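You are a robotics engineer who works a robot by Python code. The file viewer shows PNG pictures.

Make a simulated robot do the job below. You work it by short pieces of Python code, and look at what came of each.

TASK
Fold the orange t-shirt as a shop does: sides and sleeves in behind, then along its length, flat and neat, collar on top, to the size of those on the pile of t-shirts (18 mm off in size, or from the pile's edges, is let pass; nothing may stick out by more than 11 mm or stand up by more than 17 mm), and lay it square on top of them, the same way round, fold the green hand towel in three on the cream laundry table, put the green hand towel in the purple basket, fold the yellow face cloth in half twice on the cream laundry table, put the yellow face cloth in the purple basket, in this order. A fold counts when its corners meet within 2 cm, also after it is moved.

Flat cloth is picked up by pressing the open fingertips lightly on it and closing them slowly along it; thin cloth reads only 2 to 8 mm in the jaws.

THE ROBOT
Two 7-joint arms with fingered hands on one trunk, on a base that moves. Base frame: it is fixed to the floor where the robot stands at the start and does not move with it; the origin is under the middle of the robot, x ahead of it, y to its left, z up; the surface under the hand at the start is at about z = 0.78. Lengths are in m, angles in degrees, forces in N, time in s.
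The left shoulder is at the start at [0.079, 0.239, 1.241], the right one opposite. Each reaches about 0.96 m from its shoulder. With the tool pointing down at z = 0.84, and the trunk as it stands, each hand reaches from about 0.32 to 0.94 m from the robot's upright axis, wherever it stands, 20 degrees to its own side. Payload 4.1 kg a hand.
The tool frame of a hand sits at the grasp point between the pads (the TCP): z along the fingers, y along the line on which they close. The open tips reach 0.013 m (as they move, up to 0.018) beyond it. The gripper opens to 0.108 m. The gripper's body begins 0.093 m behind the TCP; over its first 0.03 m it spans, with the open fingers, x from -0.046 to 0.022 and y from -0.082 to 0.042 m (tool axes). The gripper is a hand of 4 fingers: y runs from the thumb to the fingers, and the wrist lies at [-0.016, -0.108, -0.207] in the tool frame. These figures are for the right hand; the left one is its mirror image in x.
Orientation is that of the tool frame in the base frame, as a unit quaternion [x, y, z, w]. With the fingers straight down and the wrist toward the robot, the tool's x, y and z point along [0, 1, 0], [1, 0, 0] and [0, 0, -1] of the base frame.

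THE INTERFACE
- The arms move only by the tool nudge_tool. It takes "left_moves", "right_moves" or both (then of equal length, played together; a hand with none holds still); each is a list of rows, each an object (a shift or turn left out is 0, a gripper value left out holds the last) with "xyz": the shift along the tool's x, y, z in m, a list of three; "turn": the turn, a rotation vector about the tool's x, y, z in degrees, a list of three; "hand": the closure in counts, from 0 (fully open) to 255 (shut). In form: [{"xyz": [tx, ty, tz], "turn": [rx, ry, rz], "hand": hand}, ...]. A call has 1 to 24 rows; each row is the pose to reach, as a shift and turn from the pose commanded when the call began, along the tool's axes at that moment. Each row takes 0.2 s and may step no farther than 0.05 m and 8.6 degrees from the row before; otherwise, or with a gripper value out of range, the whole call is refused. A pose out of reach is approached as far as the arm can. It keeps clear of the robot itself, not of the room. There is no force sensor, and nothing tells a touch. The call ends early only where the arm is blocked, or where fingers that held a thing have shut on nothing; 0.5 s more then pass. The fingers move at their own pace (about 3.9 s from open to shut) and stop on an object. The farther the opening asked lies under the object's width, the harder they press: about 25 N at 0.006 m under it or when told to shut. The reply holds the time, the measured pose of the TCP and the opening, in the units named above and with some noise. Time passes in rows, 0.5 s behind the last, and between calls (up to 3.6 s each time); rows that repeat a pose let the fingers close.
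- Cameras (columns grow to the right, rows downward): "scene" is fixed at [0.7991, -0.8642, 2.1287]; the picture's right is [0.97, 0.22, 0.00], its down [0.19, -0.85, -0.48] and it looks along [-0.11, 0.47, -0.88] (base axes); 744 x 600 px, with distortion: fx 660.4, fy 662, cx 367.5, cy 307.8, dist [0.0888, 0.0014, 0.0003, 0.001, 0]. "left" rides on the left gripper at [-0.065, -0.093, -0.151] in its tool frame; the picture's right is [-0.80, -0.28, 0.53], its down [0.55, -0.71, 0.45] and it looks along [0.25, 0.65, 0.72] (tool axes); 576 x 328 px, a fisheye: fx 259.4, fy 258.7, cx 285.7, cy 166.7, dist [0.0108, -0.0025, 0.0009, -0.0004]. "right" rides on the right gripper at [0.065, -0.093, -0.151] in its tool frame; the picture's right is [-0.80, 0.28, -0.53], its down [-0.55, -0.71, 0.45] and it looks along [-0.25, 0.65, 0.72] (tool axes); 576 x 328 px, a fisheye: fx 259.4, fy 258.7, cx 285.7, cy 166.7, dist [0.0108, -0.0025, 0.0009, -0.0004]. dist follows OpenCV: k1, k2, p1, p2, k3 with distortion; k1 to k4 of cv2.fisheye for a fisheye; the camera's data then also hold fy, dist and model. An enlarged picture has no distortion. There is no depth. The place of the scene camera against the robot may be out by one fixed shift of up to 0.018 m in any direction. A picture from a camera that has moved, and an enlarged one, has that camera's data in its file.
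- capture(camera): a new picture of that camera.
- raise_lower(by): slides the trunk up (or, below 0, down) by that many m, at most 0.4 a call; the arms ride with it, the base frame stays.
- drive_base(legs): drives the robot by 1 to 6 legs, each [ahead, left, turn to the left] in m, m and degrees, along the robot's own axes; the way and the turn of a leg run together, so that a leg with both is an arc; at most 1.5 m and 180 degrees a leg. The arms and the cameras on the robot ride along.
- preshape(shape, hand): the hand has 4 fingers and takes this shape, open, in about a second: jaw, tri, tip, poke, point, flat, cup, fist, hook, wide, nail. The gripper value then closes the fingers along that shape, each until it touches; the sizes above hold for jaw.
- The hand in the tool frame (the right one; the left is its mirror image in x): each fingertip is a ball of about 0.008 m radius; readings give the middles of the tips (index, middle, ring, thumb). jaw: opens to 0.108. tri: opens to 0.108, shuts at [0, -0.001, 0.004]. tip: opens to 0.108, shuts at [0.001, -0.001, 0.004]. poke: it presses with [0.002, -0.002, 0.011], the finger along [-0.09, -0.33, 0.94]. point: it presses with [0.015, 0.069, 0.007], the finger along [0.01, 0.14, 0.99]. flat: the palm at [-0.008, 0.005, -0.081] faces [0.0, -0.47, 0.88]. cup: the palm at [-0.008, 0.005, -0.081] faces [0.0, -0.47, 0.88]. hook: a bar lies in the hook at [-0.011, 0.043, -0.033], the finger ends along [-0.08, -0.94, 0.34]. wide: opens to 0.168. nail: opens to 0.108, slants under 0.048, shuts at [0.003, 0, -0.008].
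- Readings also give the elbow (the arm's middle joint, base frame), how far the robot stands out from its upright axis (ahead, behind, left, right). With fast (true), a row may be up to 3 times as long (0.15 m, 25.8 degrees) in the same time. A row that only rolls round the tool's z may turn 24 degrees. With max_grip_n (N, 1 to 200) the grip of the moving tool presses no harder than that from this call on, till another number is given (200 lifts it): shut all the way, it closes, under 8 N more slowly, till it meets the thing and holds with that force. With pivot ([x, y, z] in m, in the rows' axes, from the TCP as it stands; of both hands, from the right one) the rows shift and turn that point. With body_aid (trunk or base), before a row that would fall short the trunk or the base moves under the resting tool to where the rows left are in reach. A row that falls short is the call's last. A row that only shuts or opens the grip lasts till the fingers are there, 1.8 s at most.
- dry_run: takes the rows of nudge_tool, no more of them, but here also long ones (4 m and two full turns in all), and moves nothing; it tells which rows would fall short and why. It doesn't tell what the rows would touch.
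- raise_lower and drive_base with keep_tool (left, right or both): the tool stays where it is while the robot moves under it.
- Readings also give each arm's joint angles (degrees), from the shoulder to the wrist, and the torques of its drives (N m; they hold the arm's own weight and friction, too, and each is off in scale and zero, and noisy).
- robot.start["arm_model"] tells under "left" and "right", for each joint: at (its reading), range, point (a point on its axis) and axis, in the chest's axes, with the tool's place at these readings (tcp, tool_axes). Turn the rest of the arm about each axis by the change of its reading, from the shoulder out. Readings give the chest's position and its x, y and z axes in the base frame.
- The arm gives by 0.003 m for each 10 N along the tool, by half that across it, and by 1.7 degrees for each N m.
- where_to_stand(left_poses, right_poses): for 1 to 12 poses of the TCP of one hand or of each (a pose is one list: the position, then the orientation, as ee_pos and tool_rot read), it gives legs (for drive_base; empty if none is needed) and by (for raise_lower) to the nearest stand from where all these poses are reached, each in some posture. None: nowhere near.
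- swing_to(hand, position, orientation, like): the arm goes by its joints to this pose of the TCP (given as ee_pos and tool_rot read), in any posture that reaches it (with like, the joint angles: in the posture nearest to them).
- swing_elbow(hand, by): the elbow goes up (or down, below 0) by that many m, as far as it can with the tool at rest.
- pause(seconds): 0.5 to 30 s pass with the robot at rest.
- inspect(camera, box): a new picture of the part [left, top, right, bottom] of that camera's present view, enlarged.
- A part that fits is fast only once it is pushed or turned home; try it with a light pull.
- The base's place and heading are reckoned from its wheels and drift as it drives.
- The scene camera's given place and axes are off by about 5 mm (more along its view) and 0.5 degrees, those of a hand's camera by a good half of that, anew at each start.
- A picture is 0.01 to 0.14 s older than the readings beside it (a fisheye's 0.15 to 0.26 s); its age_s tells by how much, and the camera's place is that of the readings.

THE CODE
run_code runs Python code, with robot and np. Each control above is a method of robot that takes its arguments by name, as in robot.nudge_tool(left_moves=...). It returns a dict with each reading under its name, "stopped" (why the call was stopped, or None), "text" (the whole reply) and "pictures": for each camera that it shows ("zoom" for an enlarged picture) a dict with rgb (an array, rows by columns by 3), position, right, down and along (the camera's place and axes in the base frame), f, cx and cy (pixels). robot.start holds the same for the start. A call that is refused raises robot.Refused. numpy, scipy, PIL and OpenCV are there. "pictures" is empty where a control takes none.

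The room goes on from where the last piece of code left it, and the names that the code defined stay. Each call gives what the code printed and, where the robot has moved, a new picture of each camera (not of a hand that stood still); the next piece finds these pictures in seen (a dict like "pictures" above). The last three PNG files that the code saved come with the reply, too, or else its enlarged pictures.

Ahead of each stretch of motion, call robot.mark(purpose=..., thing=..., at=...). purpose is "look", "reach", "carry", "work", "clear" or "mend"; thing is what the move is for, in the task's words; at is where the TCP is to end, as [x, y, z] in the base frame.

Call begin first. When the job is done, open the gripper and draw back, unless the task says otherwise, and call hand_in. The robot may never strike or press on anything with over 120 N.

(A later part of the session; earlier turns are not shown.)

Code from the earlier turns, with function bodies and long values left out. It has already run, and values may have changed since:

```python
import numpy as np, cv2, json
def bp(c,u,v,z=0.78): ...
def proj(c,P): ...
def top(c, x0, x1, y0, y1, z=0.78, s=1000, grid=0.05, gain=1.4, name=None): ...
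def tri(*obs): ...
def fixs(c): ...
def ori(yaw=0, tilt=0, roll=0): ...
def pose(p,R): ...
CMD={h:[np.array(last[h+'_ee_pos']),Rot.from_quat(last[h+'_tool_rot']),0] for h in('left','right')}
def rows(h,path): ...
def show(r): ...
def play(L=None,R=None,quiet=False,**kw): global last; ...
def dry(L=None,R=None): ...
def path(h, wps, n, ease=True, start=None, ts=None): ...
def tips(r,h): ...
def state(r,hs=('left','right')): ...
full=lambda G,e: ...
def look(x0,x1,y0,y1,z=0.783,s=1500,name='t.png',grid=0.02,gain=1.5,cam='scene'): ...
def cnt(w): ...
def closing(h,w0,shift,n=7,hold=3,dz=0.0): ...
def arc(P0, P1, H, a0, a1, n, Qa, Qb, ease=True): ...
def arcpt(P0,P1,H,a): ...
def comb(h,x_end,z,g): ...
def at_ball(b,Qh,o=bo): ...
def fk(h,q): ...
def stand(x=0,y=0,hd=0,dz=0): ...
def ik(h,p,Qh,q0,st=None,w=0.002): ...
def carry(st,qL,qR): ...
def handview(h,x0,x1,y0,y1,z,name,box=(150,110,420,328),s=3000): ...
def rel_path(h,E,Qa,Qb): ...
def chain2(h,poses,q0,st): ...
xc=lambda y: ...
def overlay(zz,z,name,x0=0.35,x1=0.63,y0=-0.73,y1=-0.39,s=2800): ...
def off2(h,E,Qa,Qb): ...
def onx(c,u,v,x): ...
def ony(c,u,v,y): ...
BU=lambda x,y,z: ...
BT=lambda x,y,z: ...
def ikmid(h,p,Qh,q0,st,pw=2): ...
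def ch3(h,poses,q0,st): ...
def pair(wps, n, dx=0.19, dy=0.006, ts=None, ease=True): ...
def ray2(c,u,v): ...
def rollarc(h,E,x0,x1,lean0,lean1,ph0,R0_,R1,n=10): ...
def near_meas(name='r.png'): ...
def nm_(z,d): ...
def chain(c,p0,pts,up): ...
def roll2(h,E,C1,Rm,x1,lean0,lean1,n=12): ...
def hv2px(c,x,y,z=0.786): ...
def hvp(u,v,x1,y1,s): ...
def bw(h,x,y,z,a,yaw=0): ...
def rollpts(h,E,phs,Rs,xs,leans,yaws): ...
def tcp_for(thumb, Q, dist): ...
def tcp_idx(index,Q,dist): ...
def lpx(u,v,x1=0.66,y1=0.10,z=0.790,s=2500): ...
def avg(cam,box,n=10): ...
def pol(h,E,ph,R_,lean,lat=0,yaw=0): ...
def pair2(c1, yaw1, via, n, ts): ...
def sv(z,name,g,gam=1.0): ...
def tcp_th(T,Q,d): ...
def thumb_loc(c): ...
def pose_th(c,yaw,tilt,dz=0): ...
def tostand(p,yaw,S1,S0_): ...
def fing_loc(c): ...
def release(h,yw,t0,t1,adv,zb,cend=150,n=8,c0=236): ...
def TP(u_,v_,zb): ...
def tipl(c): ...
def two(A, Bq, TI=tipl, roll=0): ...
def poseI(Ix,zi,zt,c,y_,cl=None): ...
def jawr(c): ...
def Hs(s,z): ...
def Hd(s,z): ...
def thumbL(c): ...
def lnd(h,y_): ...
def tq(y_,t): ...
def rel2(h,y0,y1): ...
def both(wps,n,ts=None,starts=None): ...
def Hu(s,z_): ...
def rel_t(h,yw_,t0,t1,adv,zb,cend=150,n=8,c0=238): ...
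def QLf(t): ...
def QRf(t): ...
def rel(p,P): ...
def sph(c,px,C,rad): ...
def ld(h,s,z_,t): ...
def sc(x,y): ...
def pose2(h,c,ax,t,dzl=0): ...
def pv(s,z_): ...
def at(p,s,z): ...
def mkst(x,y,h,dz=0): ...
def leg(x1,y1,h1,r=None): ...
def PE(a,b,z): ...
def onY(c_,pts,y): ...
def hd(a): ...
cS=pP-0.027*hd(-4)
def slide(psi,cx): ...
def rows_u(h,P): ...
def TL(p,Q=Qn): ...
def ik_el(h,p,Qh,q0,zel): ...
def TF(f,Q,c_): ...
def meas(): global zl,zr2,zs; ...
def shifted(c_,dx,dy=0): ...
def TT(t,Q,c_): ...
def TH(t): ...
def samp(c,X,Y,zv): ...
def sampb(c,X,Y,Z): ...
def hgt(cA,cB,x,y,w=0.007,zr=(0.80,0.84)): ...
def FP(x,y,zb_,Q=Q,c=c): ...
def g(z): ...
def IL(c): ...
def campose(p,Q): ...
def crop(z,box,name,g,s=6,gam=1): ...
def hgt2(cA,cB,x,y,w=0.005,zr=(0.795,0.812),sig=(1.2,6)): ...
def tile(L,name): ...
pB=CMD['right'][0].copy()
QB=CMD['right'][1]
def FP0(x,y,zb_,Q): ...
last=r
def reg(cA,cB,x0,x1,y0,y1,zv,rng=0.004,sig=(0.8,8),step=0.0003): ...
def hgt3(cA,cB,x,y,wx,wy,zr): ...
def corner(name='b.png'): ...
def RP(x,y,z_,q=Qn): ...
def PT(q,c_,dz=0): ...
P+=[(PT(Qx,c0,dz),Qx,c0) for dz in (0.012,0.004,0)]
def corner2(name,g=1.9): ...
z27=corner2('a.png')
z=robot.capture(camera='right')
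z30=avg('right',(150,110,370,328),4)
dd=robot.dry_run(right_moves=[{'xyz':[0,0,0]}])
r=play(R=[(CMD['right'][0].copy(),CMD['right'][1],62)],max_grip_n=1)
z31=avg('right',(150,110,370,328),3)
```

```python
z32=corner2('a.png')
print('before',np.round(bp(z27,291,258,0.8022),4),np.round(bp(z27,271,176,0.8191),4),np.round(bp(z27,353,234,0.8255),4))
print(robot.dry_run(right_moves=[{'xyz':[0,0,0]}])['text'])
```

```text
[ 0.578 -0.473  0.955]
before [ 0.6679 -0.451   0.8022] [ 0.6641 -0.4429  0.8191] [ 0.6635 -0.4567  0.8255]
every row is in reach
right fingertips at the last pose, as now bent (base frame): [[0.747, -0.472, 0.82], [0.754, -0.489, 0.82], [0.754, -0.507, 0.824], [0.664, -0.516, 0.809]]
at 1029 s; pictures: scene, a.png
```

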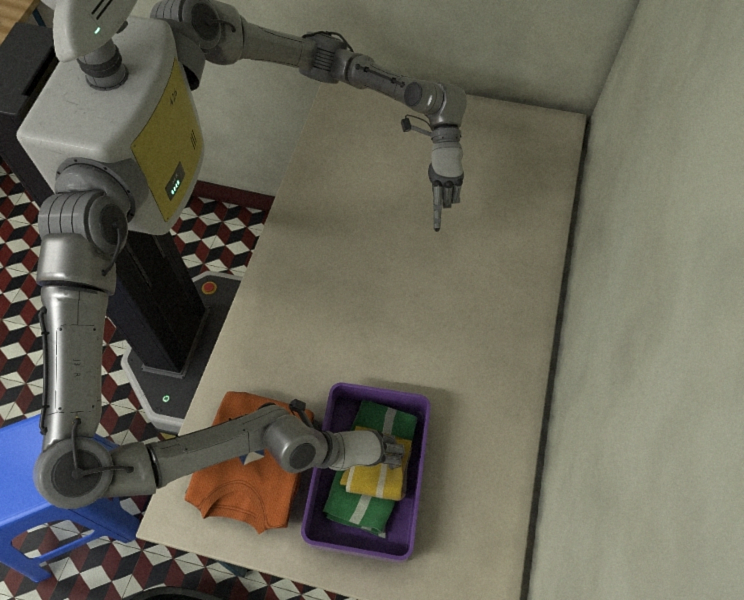

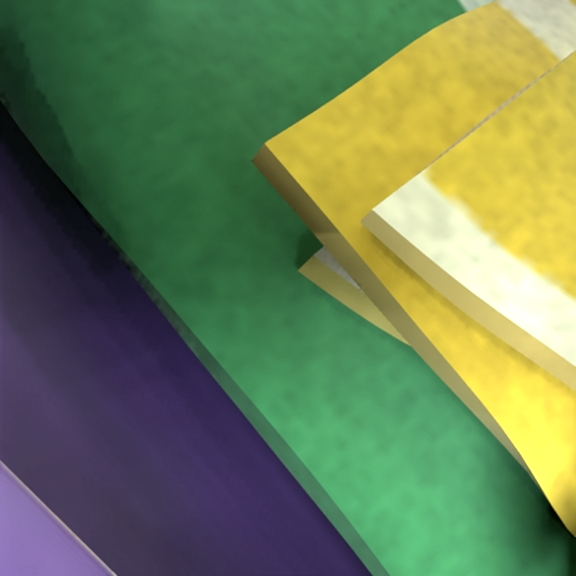

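```python
lo=bp(z32,299,271,0.8022);print('low',np.round(lo,4))
for dz in (-0.002,0,0.003):
    print(dz,'t2',np.round(1000*(bp(z32,266,143,0.8191+dz)-lo),1),'b2',np.round(1000*(bp(z32,373,209,0.8255+dz)-lo),1))
cq=shifted(fixs(avg('scene',(345,418,385,450),8)),-0.0068,0.0008);sv(cq,'a.png',1.5)
```

```text
low [ 0.669  -0.4532  0.8022]
-0.002 t2 [-0.7 12.8 14.9] b2 [-0.4 -2.2 21.3]
0 t2 [-2.1 12.4 16.9] b2 [-1.8 -2.4 23.3]
0.003 t2 [-4.  11.7 19.9] b2 [-3.9 -2.8 26.3]
at 1029 s; pictures: a.png
```

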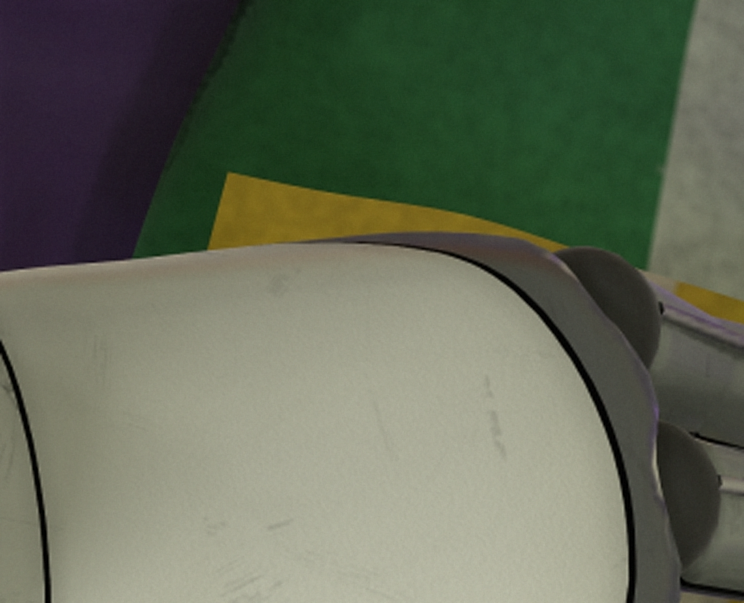

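```python
p=CMD['right'][0].copy();q=CMD['right'][1]
P=[(p+[0,0,dz],q,None) for dz in (0.006,0.015,0.026,0.036)]
robot.mark(purpose='clear',thing='yellow face cloth',at=[float(v) for v in P[-1][0]])
r=play(R=P)
z33=corner2('a.png');crop(z33,(230,120,430,320),'b.png',1.8,s=4,gam=0.8)
```

```text
left [0.751, 0.0531, 0.9201] err mm [ 0.2 -1.1  0. ] rot [0.1 0.  0.1] w 0.1037 elbow [0.405, 0.372, 1.012]
right [0.7056, -0.4962, 0.8539] err mm [-0.1 -1.3  0.1] rot [ 0. -0. -0.] w 0.08 elbow [0.284, -0.698, 1.14]
t 1030.5 out [0.67, 0.29, 0.56, 0.68] chest [0.1279, -0.0994, 1.2412]
[ 0.577 -0.474  0.99 ]
at 1031 s; pictures: scene, right, a.png, b.png
```

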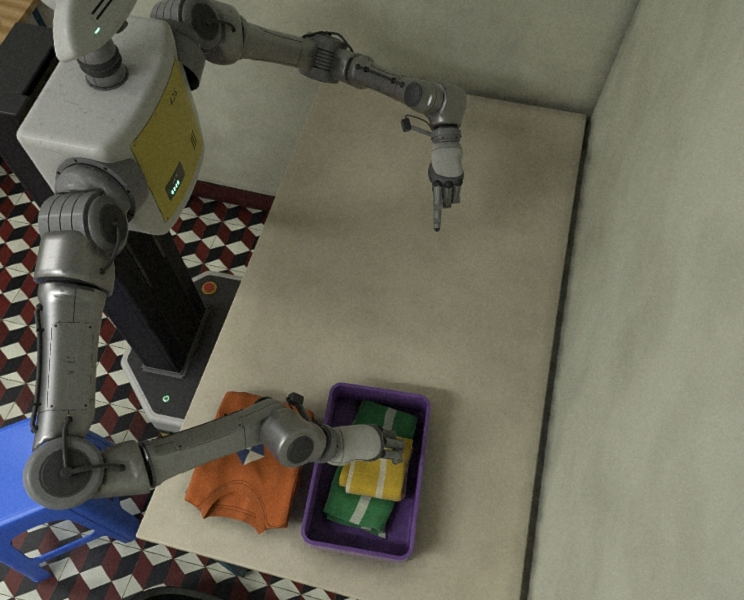

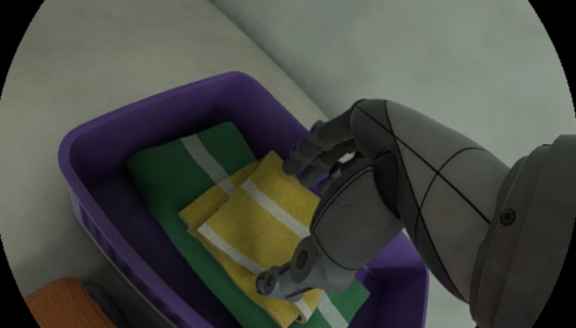

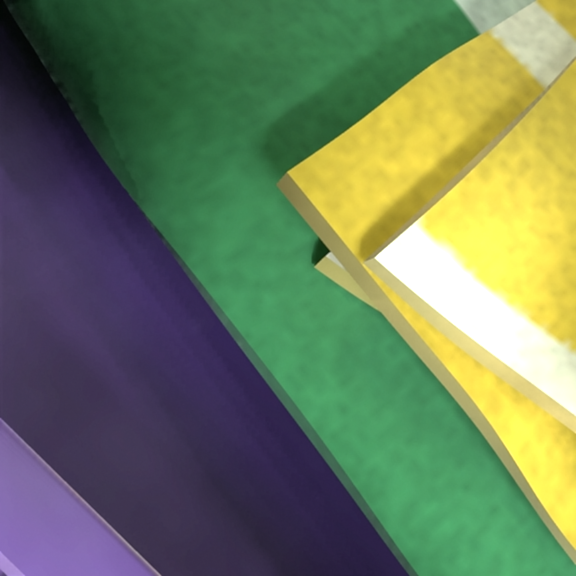

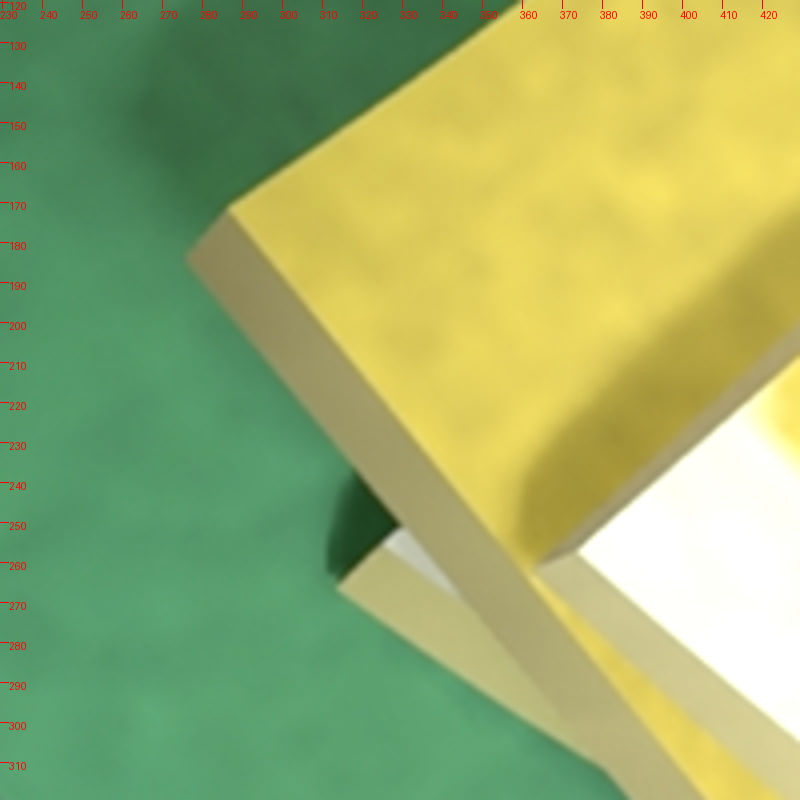

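```python
lo=bp(z33,313.5,266.5,0.8022);print('low',np.round(lo,4))
for dz in (-0.002,0,0.003):
    print(dz,'t2',np.round(1000*(bp(z33,286.5,171.5,0.8191+dz)-lo),1),'b2',np.round(1000*(bp(z33,373.5,257.5,0.8255+dz)-lo),1))
W=[(np.array([0.712,-0.45,0.915]),ori(42,-10),45),(np.array([0.722,-0.36,0.94]),ori(70,-36),20),(pB,QB,0)]
P=path('right',W,15)
dd=robot.dry_run(right_moves=rows('right',P));print(dd['text'][:100])
def measB():
    global zC,zT,zS,cS,zW,cW
    z=robot.capture(camera='right')['pictures']['right'];u,v=proj(z,[[0.664,-0.447,0.815]])[0]
    zC=avg('right',(u-36,v-48,u+60,v+48),14);crop(zC,(195,215,375,350),'c.png',1.6,gam=0.7,s=5)
    zW=avg('scene',(315,395,435,545),10);sv(zW,'a.png',1.5);cW=shifted(fixs(zW),-0.007,0.001)
    u,v=proj(z,[[0.73,-0.46,0.83]])[0];zT=avg('right',(u-56,min(v-50,216),u+56,min(v+62,328)),10);sv(zT,'b.png',1.6)
if 'every row' in dd['text']:
    robot.mark(purpose='clear',thing='yellow face cloth',at=[float(v) for v in pB])
    r=play(R=P,max_grip_n=14);measB()
```

```text
low [ 0.6676 -0.4544  0.8022]
-0.002 t2 [-0.6 12.1 14.9] b2 [-3.  -6.5 21.3]
0 t2 [-1.6 11.7 16.9] b2 [-4.1 -6.7 23.3]
0.003 t2 [-3.1 11.2 19.9] b2 [-5.6 -6.9 26.3]
every row is in reach
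right fingertips at the last pose, as now bent (base frame): [[0.721, -0.253, 
left [0.7511, 0.0546, 0.9198] err mm [ 0.3  0.4 -0.3] rot [-0.   0.   0.1] w 0.1037 elbow [0.404, 0.373, 1.013]
right [0.7285, -0.275, 0.9152] err mm [0.5 0.  0.2] rot [ 0.   0.1 -0.1] w 0.1069 elbow [0.575, -0.452, 1.2]
t 1034.6 out [0.67, 0.29, 0.56, 0.42] chest [0.1293, -0.0975, 1.2423]
at 1035 s; pictures: scene, right, c.png, a.png, b.png
```

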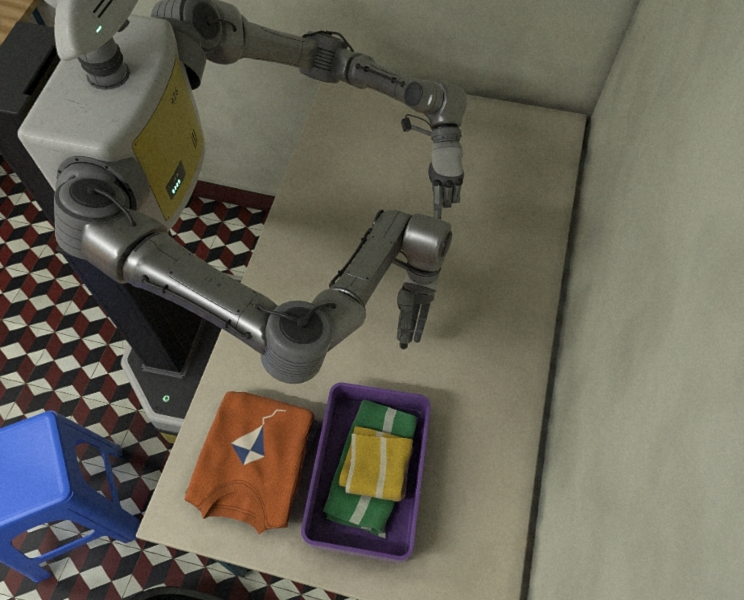

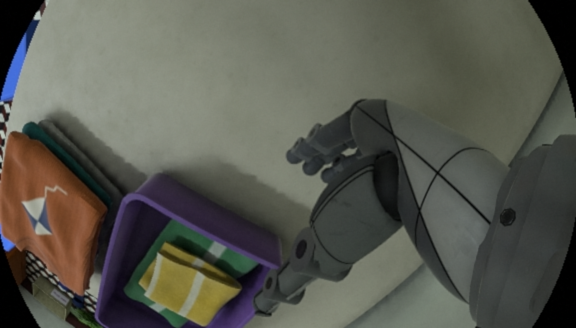

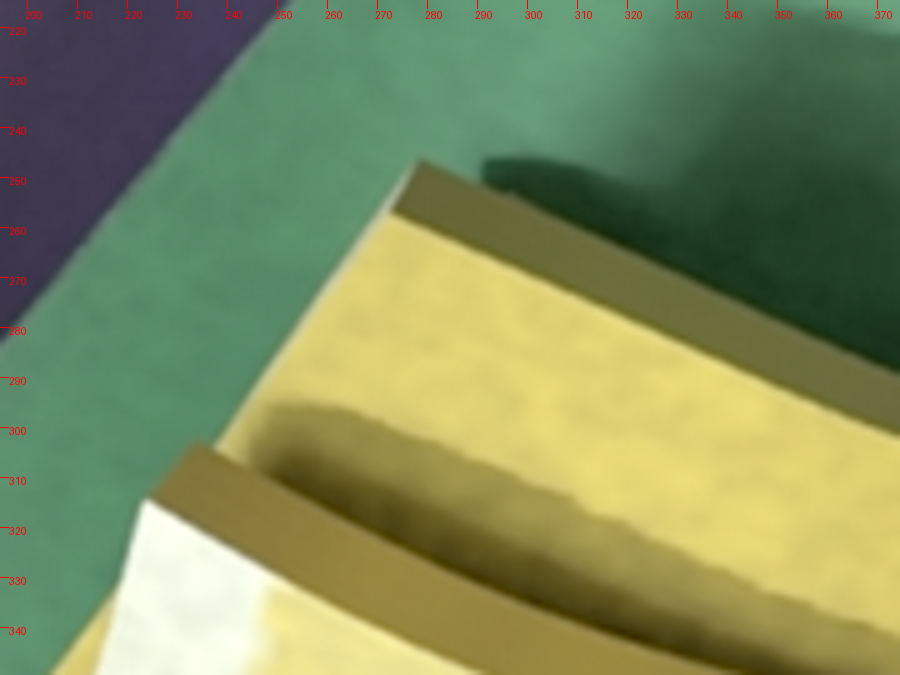

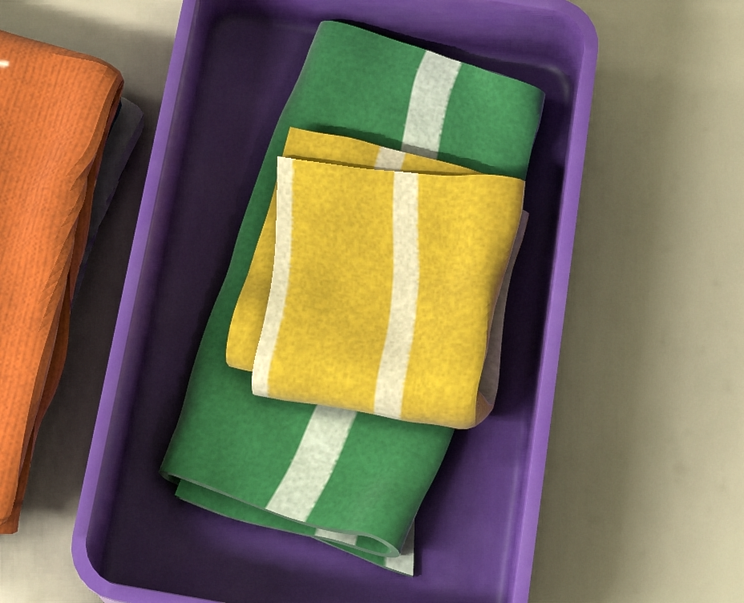

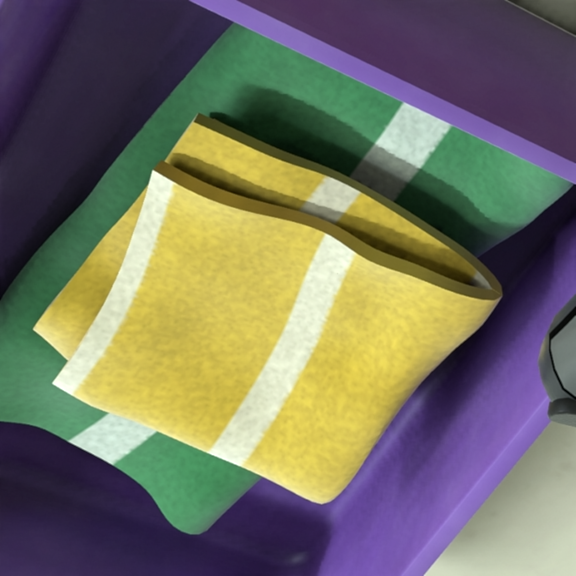

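```python
obs={'t2top':((z33,286.5,171.5),(zC,272.3,257)),'t2bot':((z33,275.5,184),(zC,278.5,246)),'b2top':((z33,373.5,257.5),(zC,223.3,314)),'b2bot':((z33,362,262),(zC,234,302.5))}
R_={k:tri(*v) for k,v in obs.items()}
for k,v in R_.items():print(k,np.round(v[0],4),np.round(v[1],4))
print('scene chk',tri((cW,289,127),(zC,272.3,257)),tri((cW,277,156),(zC,223.3,314)))
print('shadow',tri((z33,311,255),(zC,290.5,246.5)))
for zl in (0.801,0.8025,0.804):
    lo=bp(z33,313.5,266.5,zl);print(zl,np.round(lo,4),proj(zC,[lo]))
```

```text
t2top [ 0.6654 -0.4423  0.8186] [0.0009 0.0009]
t2bot [ 0.6651 -0.4421  0.8143] [0.0008 0.0008]
b2top [ 0.663  -0.4607  0.8247] [0.001 0.001]
b2bot [ 0.6636 -0.4599  0.8205] [0.0009 0.0009]
scene chk (array([ 0.6641, -0.4409,  0.8196]), array([0.0006, 0.0006])) (array([ 0.6619, -0.4588,  0.8257]), array([0.0003, 0.0003]))
shadow (array([ 0.668 , -0.4524,  0.8015]), array([0.0009, 0.0009]))
0.801 [ 0.6682 -0.4543  0.801 ] [[290.0763 252.7948]]
0.8025 [ 0.6675 -0.4544  0.8025] [[285.3422 255.3949]]
0.804 [ 0.6668 -0.4546  0.804 ] [[280.5625 258.0201]]
at 1035 s; pictures: none, as the robot has not moved
```

```python
zs9=avg('scene',(335,420,415,505),12);cs9=shifted(fixs(zs9),-0.0068,0.0008)
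top(cs9,0.63,0.72,-0.60,-0.42,z=0.81,s=5000,grid=0.02,gain=1.5,name='a.png')
top(cs9,0.63,0.72,-0.60,-0.42,z=0.825,s=5000,grid=0.02,gain=1.5,name='b.png')
```

```text
at 1035 s; pictures: a.png, b.png
```

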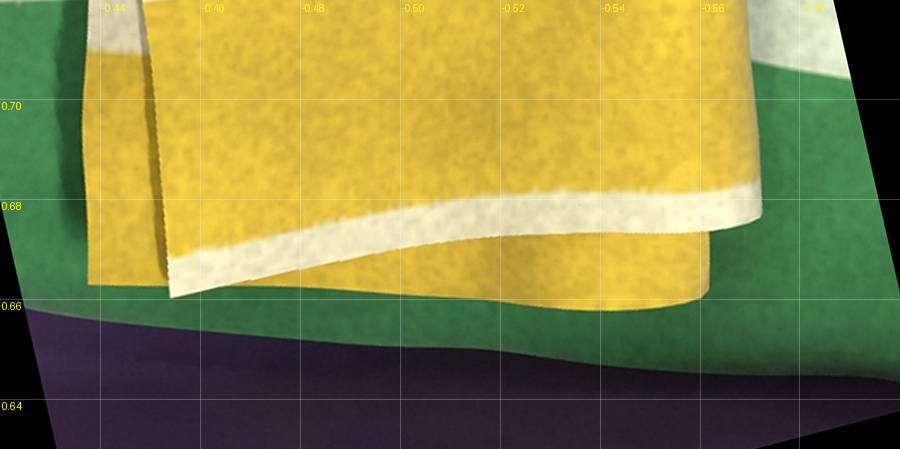

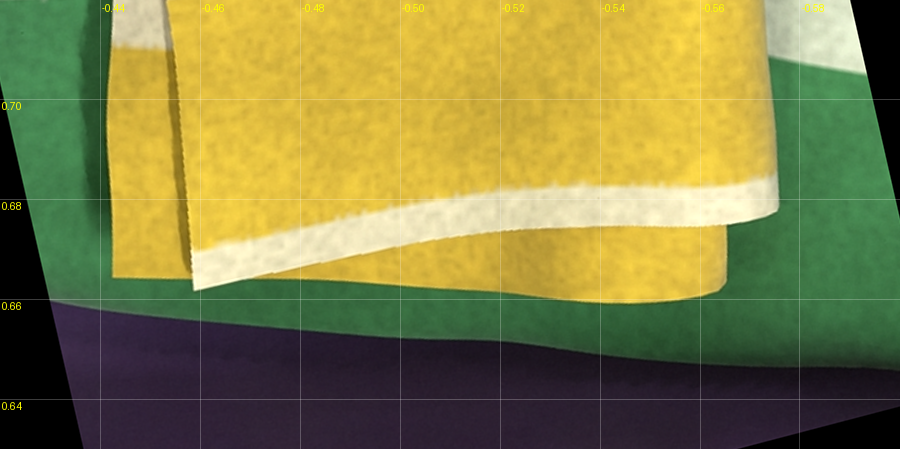

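```python
c0=130
tp=np.array([0.6635,-0.540,0.8095])
Qy=ori(74,13.8)
print('index',PT(Qy,c0)+Qy.apply(IL(c0)))
W=[(np.array([0.705,-0.37,0.935]),ori(84,-32),60),(np.array([0.68,-0.465,0.905]),ori(77,-4),115),(PT(ori(74.5,11),c0,0.045)+[0,0.004,0],ori(74.5,11),c0),(PT(Qy,c0,0.024),Qy,c0)]
P1=path('right',W,15)
P2=[(PT(Qy,c0,dz),Qy,None) for dz in (0.013,0.005,0)]
for c_,cl,t_ in ((120,122,13.2),(110,112,12.6),(100,102,12.0),(100,100,11.9)):
    q=ori(73.5,t_);P2.append((PT(q,cl),q,c_))
for p,q,c_ in P1+P2:
    c_=c_ or c0
    print(np.round(p,3),round(c_),'i',np.round(p+q.apply(IL(c_)),4),'t',np.round(p+q.apply(thumb_loc(c_)),4))
dd=robot.dry_run(right_moves=rows('right',P1+P2));print(dd['text'][:100])
if 'every row' in dd['text']:
    robot.mark(purpose='work',thing='yellow face cloth',at=[float(v) for v in P2[-1][0]])
    r=play(R=P1);print(np.round(tips(r,'right'),4))
    z34=corner2('a.png',2.1)
    z35=avg('right',(195,120,355,328),4);sv(z35,'b.png',1.9)
```

```text
index [ 0.6705 -0.4725  0.8244]
[ 0.725 -0.286  0.92 ] 7 i [ 0.7174 -0.2541  0.8688] t [ 0.7312 -0.3226  0.9667]
[ 0.722 -0.3    0.924] 15 i [ 0.7147 -0.2659  0.8772] t [ 0.727  -0.3384  0.9678]
[ 0.718 -0.316  0.929] 26 i [ 0.7114 -0.2804  0.8859] t [ 0.722  -0.3567  0.9678]
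[ 0.714 -0.335  0.932] 37 i [ 0.7076 -0.297   0.8942] t [ 0.7164 -0.3765  0.9662]
[ 0.709 -0.355  0.935] 50 i [ 0.7034 -0.3155  0.9014] t [ 0.7104 -0.3973  0.9627]
[ 0.704 -0.375  0.935] 63 i [ 0.6991 -0.3354  0.9071] t [ 0.7038 -0.4184  0.9573]
[ 0.698 -0.397  0.932] 75 i [ 0.6947 -0.3567  0.9095] t [ 0.6967 -0.4401  0.9487]
[ 0.692 -0.419  0.926] 87 i [ 0.69   -0.3788  0.9086] t [ 0.6895 -0.4611  0.9371]
[ 0.687 -0.44   0.918] 99 i [ 0.6853 -0.4004  0.9052] t [ 0.6828 -0.4805  0.9238]
[ 0.682 -0.459  0.908] 111 i [ 0.681  -0.4203  0.9004] t [ 0.6768 -0.497   0.9102]
[ 0.677 -0.475  0.898] 118 i [ 0.6769 -0.4374  0.8941] t [ 0.6717 -0.5115  0.8965]
[ 0.673 -0.489  0.885] 123 i [ 0.6728 -0.4525  0.8841] t [ 0.6668 -0.5244  0.8802]
[ 0.67  -0.499  0.871] 128 i [ 0.6704 -0.4636  0.8725] t [ 0.664  -0.5332  0.8634]
[ 0.67  -0.505  0.858] 130 i [ 0.6701 -0.4697  0.8607] t [ 0.6635 -0.5377  0.848 ]
[ 0.67  -0.508  0.844] 130 i [ 0.6705 -0.4725  0.8484] t [ 0.6635 -0.54    0.8335]
[ 0.67  -0.508  0.833] 130 i [ 0.6705 -0.4725  0.8374] t [ 0.6635 -0.54    0.8225]
[ 0.67  -0.508  0.825] 130 i [ 0.6705 -0.4725  0.8294] t [ 0.6635 -0.54    0.8145]
[ 0.67  -0.508  0.82 ] 130 i [ 0.6705 -0.4725  0.8244] t [ 0.6635 -0.54    0.8095]
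[ 0.67  -0.506  0.82 ] 120 i [ 0.6719 -0.4688  0.8245] t [ 0.6634 -0.5404  0.8094]
[ 0.671 -0.504  0.82 ] 110 i [ 0.6728 -0.4647  0.8246] t [ 0.6634 -0.5404  0.8094]
[ 0.671 -0.502  0.82 ] 100 i [ 0.6737 -0.4606  0.8247] t [ 0.6634 -0.5404  0.8094]
[ 0.671 -0.501  0.82 ] 100 i [ 0.6737 -0.4602  0.8246] t [ 0.6635 -0.54    0.8095]
every row is in reach
right fingertips at the last pose, as now bent (base frame): [[0.68, -0.441, 0
left [0.751, 0.0529, 0.9201] err mm [ 0.2 -1.3  0. ] rot [0.1 0.  0. ] w 0.1037 elbow [0.405, 0.373, 1.012]
right [0.6702, -0.5085, 0.8443] err mm [ 0.4 -0.9  0.1] rot [-0.2  0.1  0.1] w 0.0528 elbow [0.334, -0.692, 1.173]
t 1038.6 out [0.67, 0.29, 0.56, 0.66] chest [0.1282, -0.0997, 1.2405]
[[ 0.6711 -0.4728  0.8483]
 [ 0.6889 -0.4788  0.8484]
 [ 0.7064 -0.4832  0.8529]
 [ 0.6632 -0.5399  0.8337]]
[ 0.573 -0.613  0.969]
at 1039 s; pictures: scene, right, a.png, b.png
```

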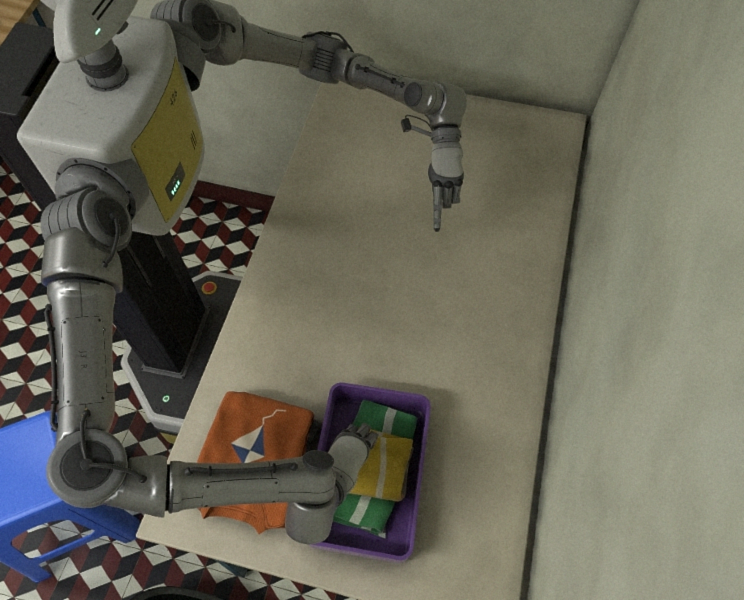

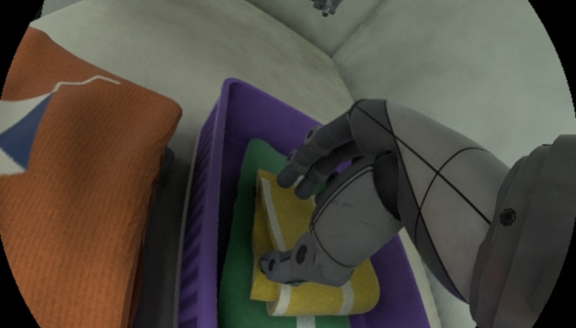

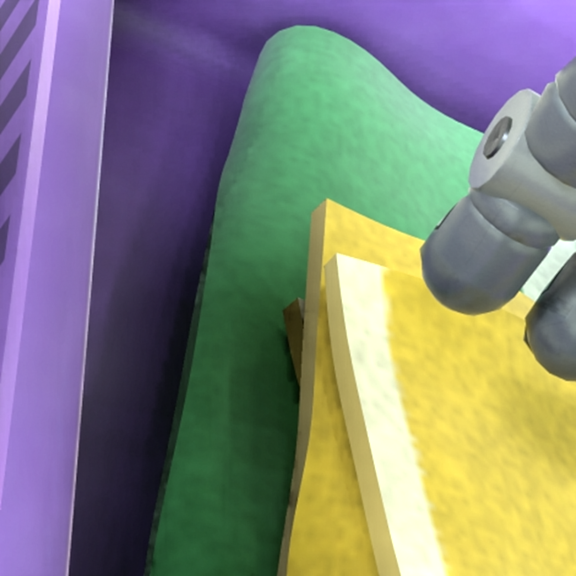

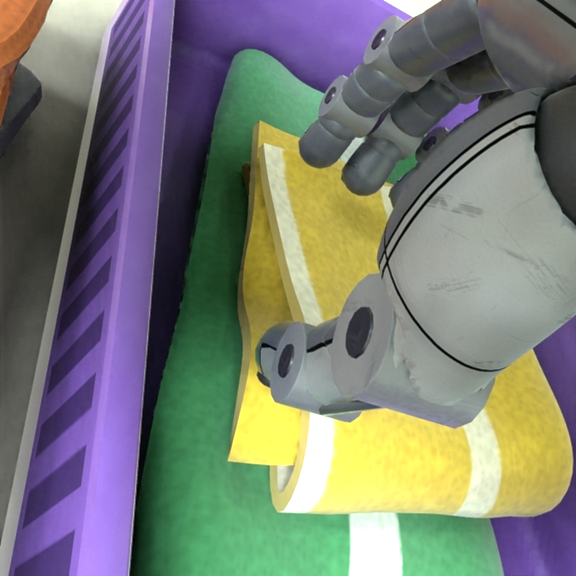

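```python
print('pre',np.round(bp(z34,283,310,0.8025),4),np.round(bp(z34,327,199,0.8186),4),np.round(bp(z34,338,253,0.8247),4))
r=play(R=P2,max_grip_n=1);print(np.round(tips(r,'right'),4))
z36=corner2('a.png',2.1)
z35=avg('right',(195,120,355,328),4);sv(z35,'b.png',1.9)
print(robot.dry_run(right_moves=[{'xyz':[0,0,0]}])['text'])
```

```text
pre [ 0.6686 -0.4504  0.8025] [ 0.6673 -0.4385  0.8186] [ 0.6654 -0.4564  0.8247]
left [0.7509, 0.0531, 0.9202] err mm [ 0.1 -1.1  0.1] rot [0.1 0.  0. ] w 0.1037 elbow [0.405, 0.372, 1.012]
right [0.6713, -0.5017, 0.8214] err mm [ 0.4 -0.4  1.2] rot [-0.1  0.1  0.1] w 0.0675 elbow [0.34, -0.687, 1.162]
t 1040.5 out [0.67, 0.29, 0.56, 0.66] chest [0.128, -0.0994, 1.2405]
[[ 0.6738 -0.4606  0.8262]
 [ 0.6933 -0.4626  0.8261]
 [ 0.7096 -0.4711  0.8296]
 [ 0.6633 -0.5425  0.8098]]
[ 0.574 -0.601  0.95 ]
every row is in reach
right fingertips at the last pose, as now bent (base frame): [[0.674, -0.461, 0.825], [0.693, -0.463, 0.825], [0.709, -0.471, 0.829], [0.663, -0.543, 0.809]]
at 1040 s; pictures: scene, right, a.png, b.png
```

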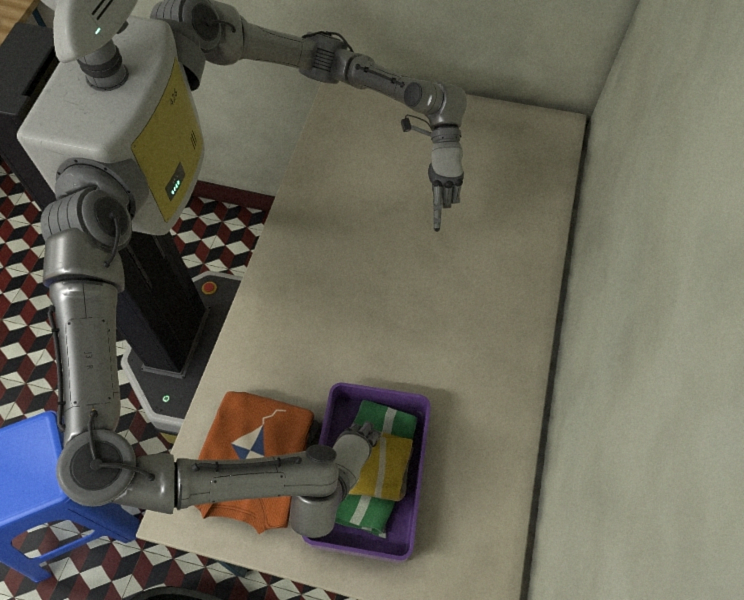

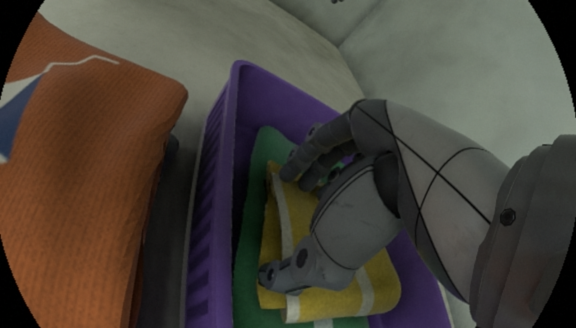

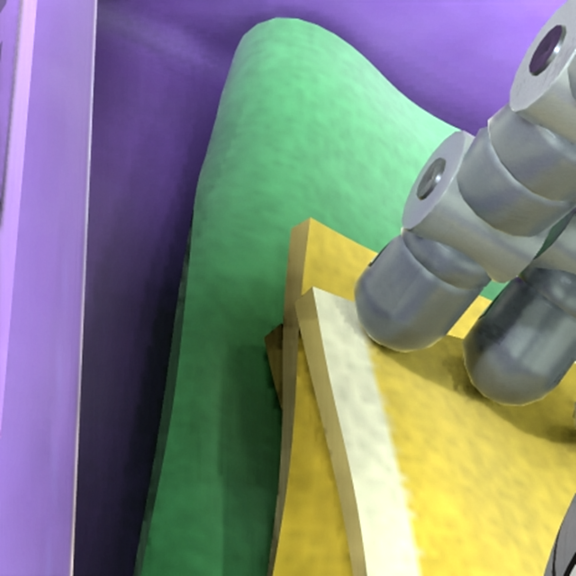

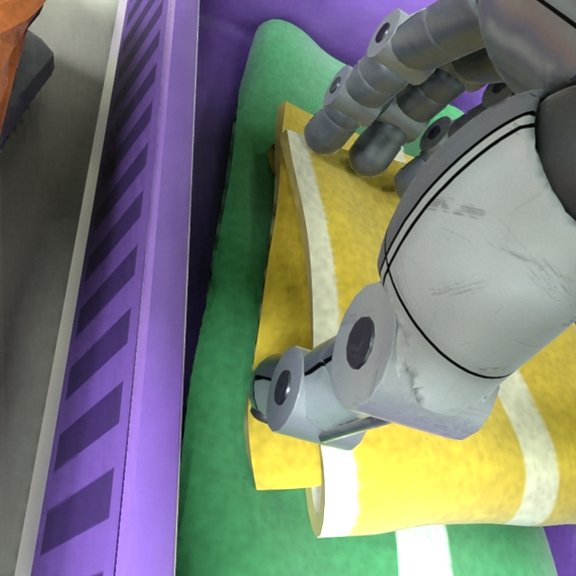

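```python
lo=bp(z36,265,339,0.8022);print(np.round(lo,4))
for zt,zb_ in ((0.8186,0.8247),(0.816,0.8205),(0.815,0.819)):
    print(zt,zb_,np.round(bp(z36,310,218,zt),4),np.round(bp(z36,314,287,zb_),4))
print('idx',np.round(bp(z36,402,300,0.8255),4))
for nm,zz_,pts in (('pre',z34,[(387,267)]),('now',z36,[(356,301)])):print(nm,[np.round(bp(zz_,*p_,zv),4) for p_ in pts for zv in (0.8247,0.819)])
```

```text
[ 0.667  -0.4554  0.8022]
0.8186 0.8247 [ 0.6648 -0.4447  0.8186] [ 0.6608 -0.465   0.8247]
0.816 0.8205 [ 0.6666 -0.4416  0.816 ] [ 0.6637 -0.4604  0.8205]
0.815 0.819 [ 0.6672 -0.4404  0.815 ] [ 0.6647 -0.4588  0.819 ]
idx [ 0.6753 -0.4614  0.8255]
pre [array([ 0.6746, -0.4551,  0.8247]), array([ 0.6786, -0.4488,  0.819 ])]
now [array([ 0.6678, -0.4644,  0.8247]), array([ 0.672 , -0.4581,  0.819 ])]
at 1040 s; pictures: none, as the robot has not moved
```

```python
tp=CMD['right'][0]+CMD['right'][1].apply(thumb_loc(100))+[0,0,0.0005]
print(tp)
seq=[(75,16.5,100),(77.5,17.5,104),(78.5,14,108),(78.5,9.5,108),(78.5,5.5,108),(78.5,2.2,108),(78.5,1.6,100),(78.5,1.4,92)]
P=[]
for yw_,t_,c_ in seq:
    q=ori(yw_,t_);P.append((PT(q,c_),q,c_))
ii=P[-1][0]+P[-1][1].apply(IL(92))
Pr=[]
for t_ in (-4.5,-10.5):
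    q=ori(78.5,t_);Pr.append((ii-q.apply(IL(92)),q,None))
p=Pr[-1][0];q=Pr[-1][1]
Pr+=[(p+[0,0,dz],q,None) for dz in (0.006,0.016,0.028,0.038)]
for p,q,c_ in P+Pr:
    c_=c_ or 92
    print(np.round(p,3),round(c_),'i',np.round(p+q.apply(IL(c_)),4),'m',np.round(p+q.apply(IL(c_)-[0.019,0,0]),4),'t',np.round(p+q.apply(thumb_loc(c_)),4))
dd=robot.dry_run(right_moves=rows('right',P+Pr));print(dd['text'][:100])
```

```text
[ 0.6635 -0.54    0.81  ]
[ 0.67  -0.502  0.824] 100 i [ 0.6713 -0.4614  0.8314] m [ 0.6896 -0.4663  0.8314] t [ 0.6635 -0.54    0.81  ]
[ 0.668 -0.503  0.824] 104 i [ 0.6675 -0.4631  0.8323] m [ 0.6861 -0.4672  0.8323] t [ 0.6635 -0.54    0.81  ]
[ 0.667 -0.503  0.822] 108 i [ 0.6662 -0.4634  0.8272] m [ 0.6848 -0.4672  0.8272] t [ 0.6635 -0.54    0.81  ]
[ 0.668 -0.502  0.819] 108 i [ 0.6664 -0.4623  0.8212] m [ 0.6851 -0.4661  0.8212] t [ 0.6635 -0.54    0.81  ]
[ 0.668 -0.501  0.816] 108 i [ 0.6666 -0.4617  0.8159] m [ 0.6852 -0.4655  0.8159] t [ 0.6635 -0.54    0.81  ]
[ 0.668 -0.501  0.814] 108 i [ 0.6666 -0.4615  0.8114] m [ 0.6852 -0.4653  0.8114] t [ 0.6635 -0.54    0.81  ]
[ 0.668 -0.5    0.814] 100 i [ 0.667  -0.4582  0.8106] m [ 0.6856 -0.462   0.8106] t [ 0.6635 -0.54    0.81  ]
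[ 0.668 -0.498  0.813] 92 i [ 0.6674 -0.4549  0.8104] m [ 0.686  -0.4587  0.8104] t [ 0.6635 -0.54    0.81  ]
[ 0.668 -0.497  0.818] 92 i [ 0.6674 -0.4549  0.8104] m [ 0.686  -0.4587  0.8104] t [ 0.6636 -0.5396  0.8187]
[ 0.668 -0.496  0.822] 92 i [ 0.6674 -0.4549  0.8104] m [ 0.686  -0.4587  0.8104] t [ 0.6638 -0.5383  0.8274]
[ 0.668 -0.496  0.828] 92 i [ 0.6674 -0.4549  0.8164] m [ 0.686  -0.4587  0.8164] t [ 0.6638 -0.5383  0.8334]
[ 0.668 -0.496  0.838] 92 i [ 0.6674 -0.4549  0.8264] m [ 0.686  -0.4587  0.8264] t [ 0.6638 -0.5383  0.8434]
[ 0.668 -0.496  0.85 ] 92 i [ 0.6674 -0.4549  0.8384] m [ 0.686  -0.4587  0.8384] t [ 0.6638 -0.5383  0.8554]
[ 0.668 -0.496  0.86 ] 92 i [ 0.6674 -0.4549  0.8484] m [ 0.686  -0.4587  0.8484] t [ 0.6638 -0.5383  0.8654]
every row is in reach
right fingertips at the last pose, as now bent (base frame): [[0.667, -0.457,
at 1040 s; pictures: scene
```

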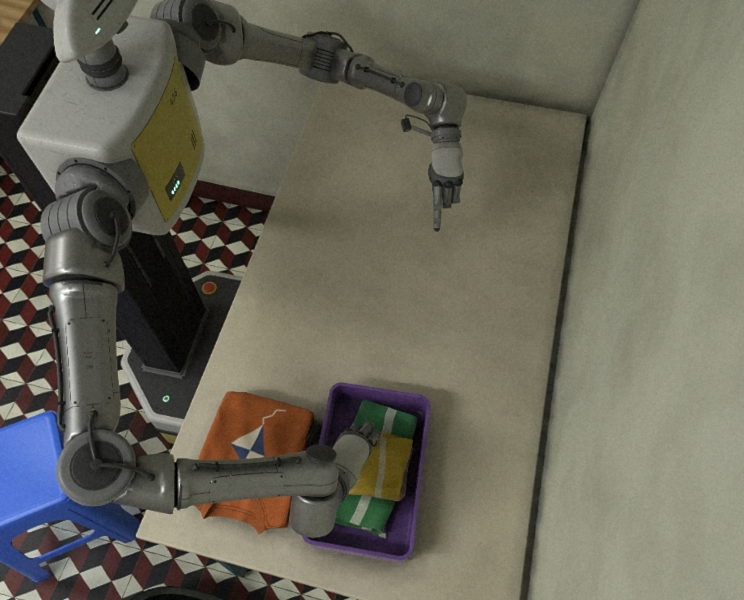

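```python
seq=[(75,16.5,100),(77.5,17.5,108),(78.5,14,110),(78.5,9.5,110),(78.5,5.5,110),(78.5,5.2,102),(78.5,5.0,94)]
P=[]
for yw_,t_,c_ in seq:
    q=ori(yw_,t_);P.append((PT(q,c_),q,c_))
robot.mark(purpose='work',thing='yellow face cloth',at=[float(v) for v in P[-1][0]])
r=play(R=P,max_grip_n=1);print(np.round(tips(r,'right'),4))
z37=corner2('a.png',2.1)
z35=avg('right',(195,120,355,328),4);sv(z35,'b.png',1.9)
print(robot.dry_run(right_moves=[{'xyz':[0,0,0]}])['text'])
```

```text
left [0.7509, 0.053, 0.9202] err mm [ 0.1 -1.2  0.1] rot [0.1 0.  0. ] w 0.1037 elbow [0.405, 0.372, 1.012]
right [0.6679, -0.4994, 0.8178] err mm [ 0.1 -0.8  1.8] rot [-0.   0.1 -0.1] w 0.0659 elbow [0.354, -0.684, 1.172]
t 1042.4 out [0.67, 0.29, 0.56, 0.65] chest [0.128, -0.0995, 1.2402]
[[ 0.6668 -0.4578  0.8173]
 [ 0.6859 -0.4613  0.8172]
 [ 0.7036 -0.465   0.8211]
 [ 0.6632 -0.5392  0.8114]]
[ 0.583 -0.591  0.96 ]
every row is in reach
right fingertips at the last pose, as now bent (base frame): [[0.667, -0.456, 0.816], [0.686, -0.461, 0.815], [0.703, -0.462, 0.82], [0.663, -0.541, 0.809]]
at 1043 s; pictures: scene, right, a.png, b.png
```

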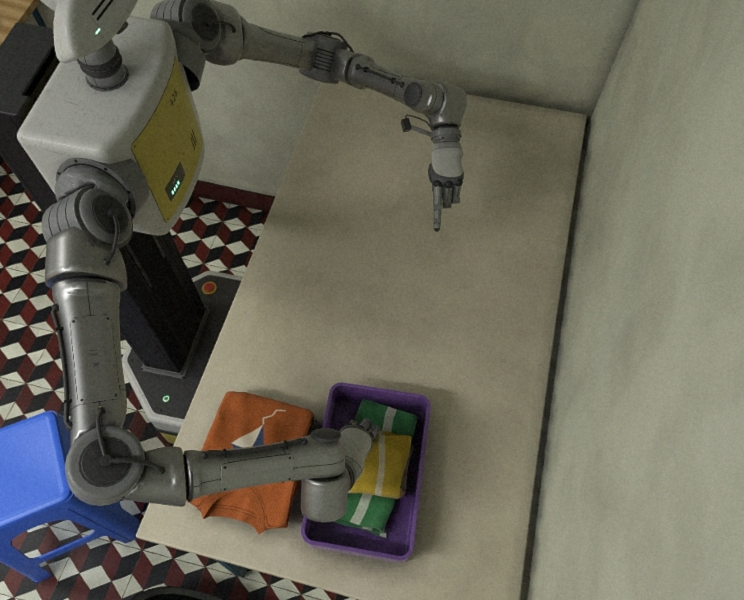

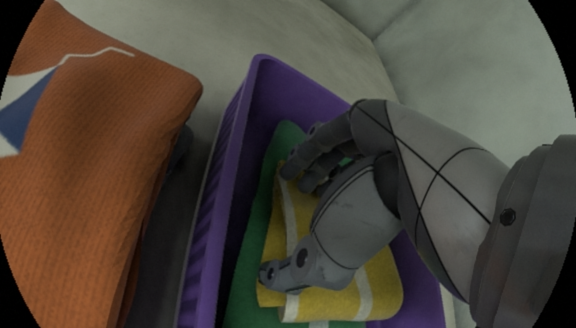

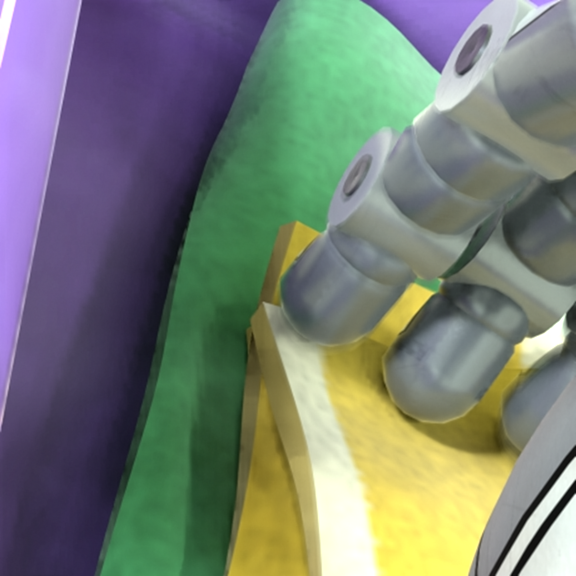

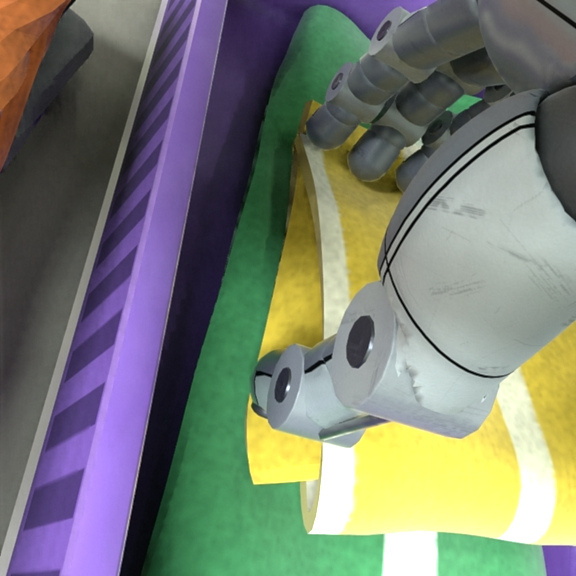

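```python
ii=CMD['right'][0]+CMD['right'][1].apply(IL(94))
Pr=[]
for t_ in (-1,-7):
    q=ori(78.5,t_);Pr.append((ii-q.apply(IL(94)),q,None))
p=Pr[-1][0];q=Pr[-1][1]
Pr+=[(p+[0,0,dz],q,None) for dz in (0.005,0.014,0.026)]
Pr+=[(p+[-0.004,0.004,0.036],ori(76,-3),None),(p+[-0.008,0.008,0.042],ori(73,1),None)]
robot.mark(purpose='clear',thing='yellow face cloth',at=[float(v) for v in Pr[-1][0]])
r=play(R=Pr)
z38=corner2('a.png',2.0);crop(z38,(230,150,410,350),'b.png',1.8,s=4,gam=0.8)
```

```text
left [0.7508, 0.0531, 0.9202] err mm [ 0.  -1.1  0.1] rot [0.1 0.  0. ] w 0.1037 elbow [0.405, 0.373, 1.012]
right [0.6599, -0.4897, 0.8673] err mm [-0.1 -0.1  0.6] rot [-0.2 -0.2 -0. ] w 0.071 elbow [0.3399, -0.696, 1.215]
t 1044.9 out [0.67, 0.29, 0.56, 0.67] chest [0.1279, -0.0995, 1.2402]
[ 0.569 -0.562  1.016]
at 1045 s; pictures: scene, right, a.png, b.png
```

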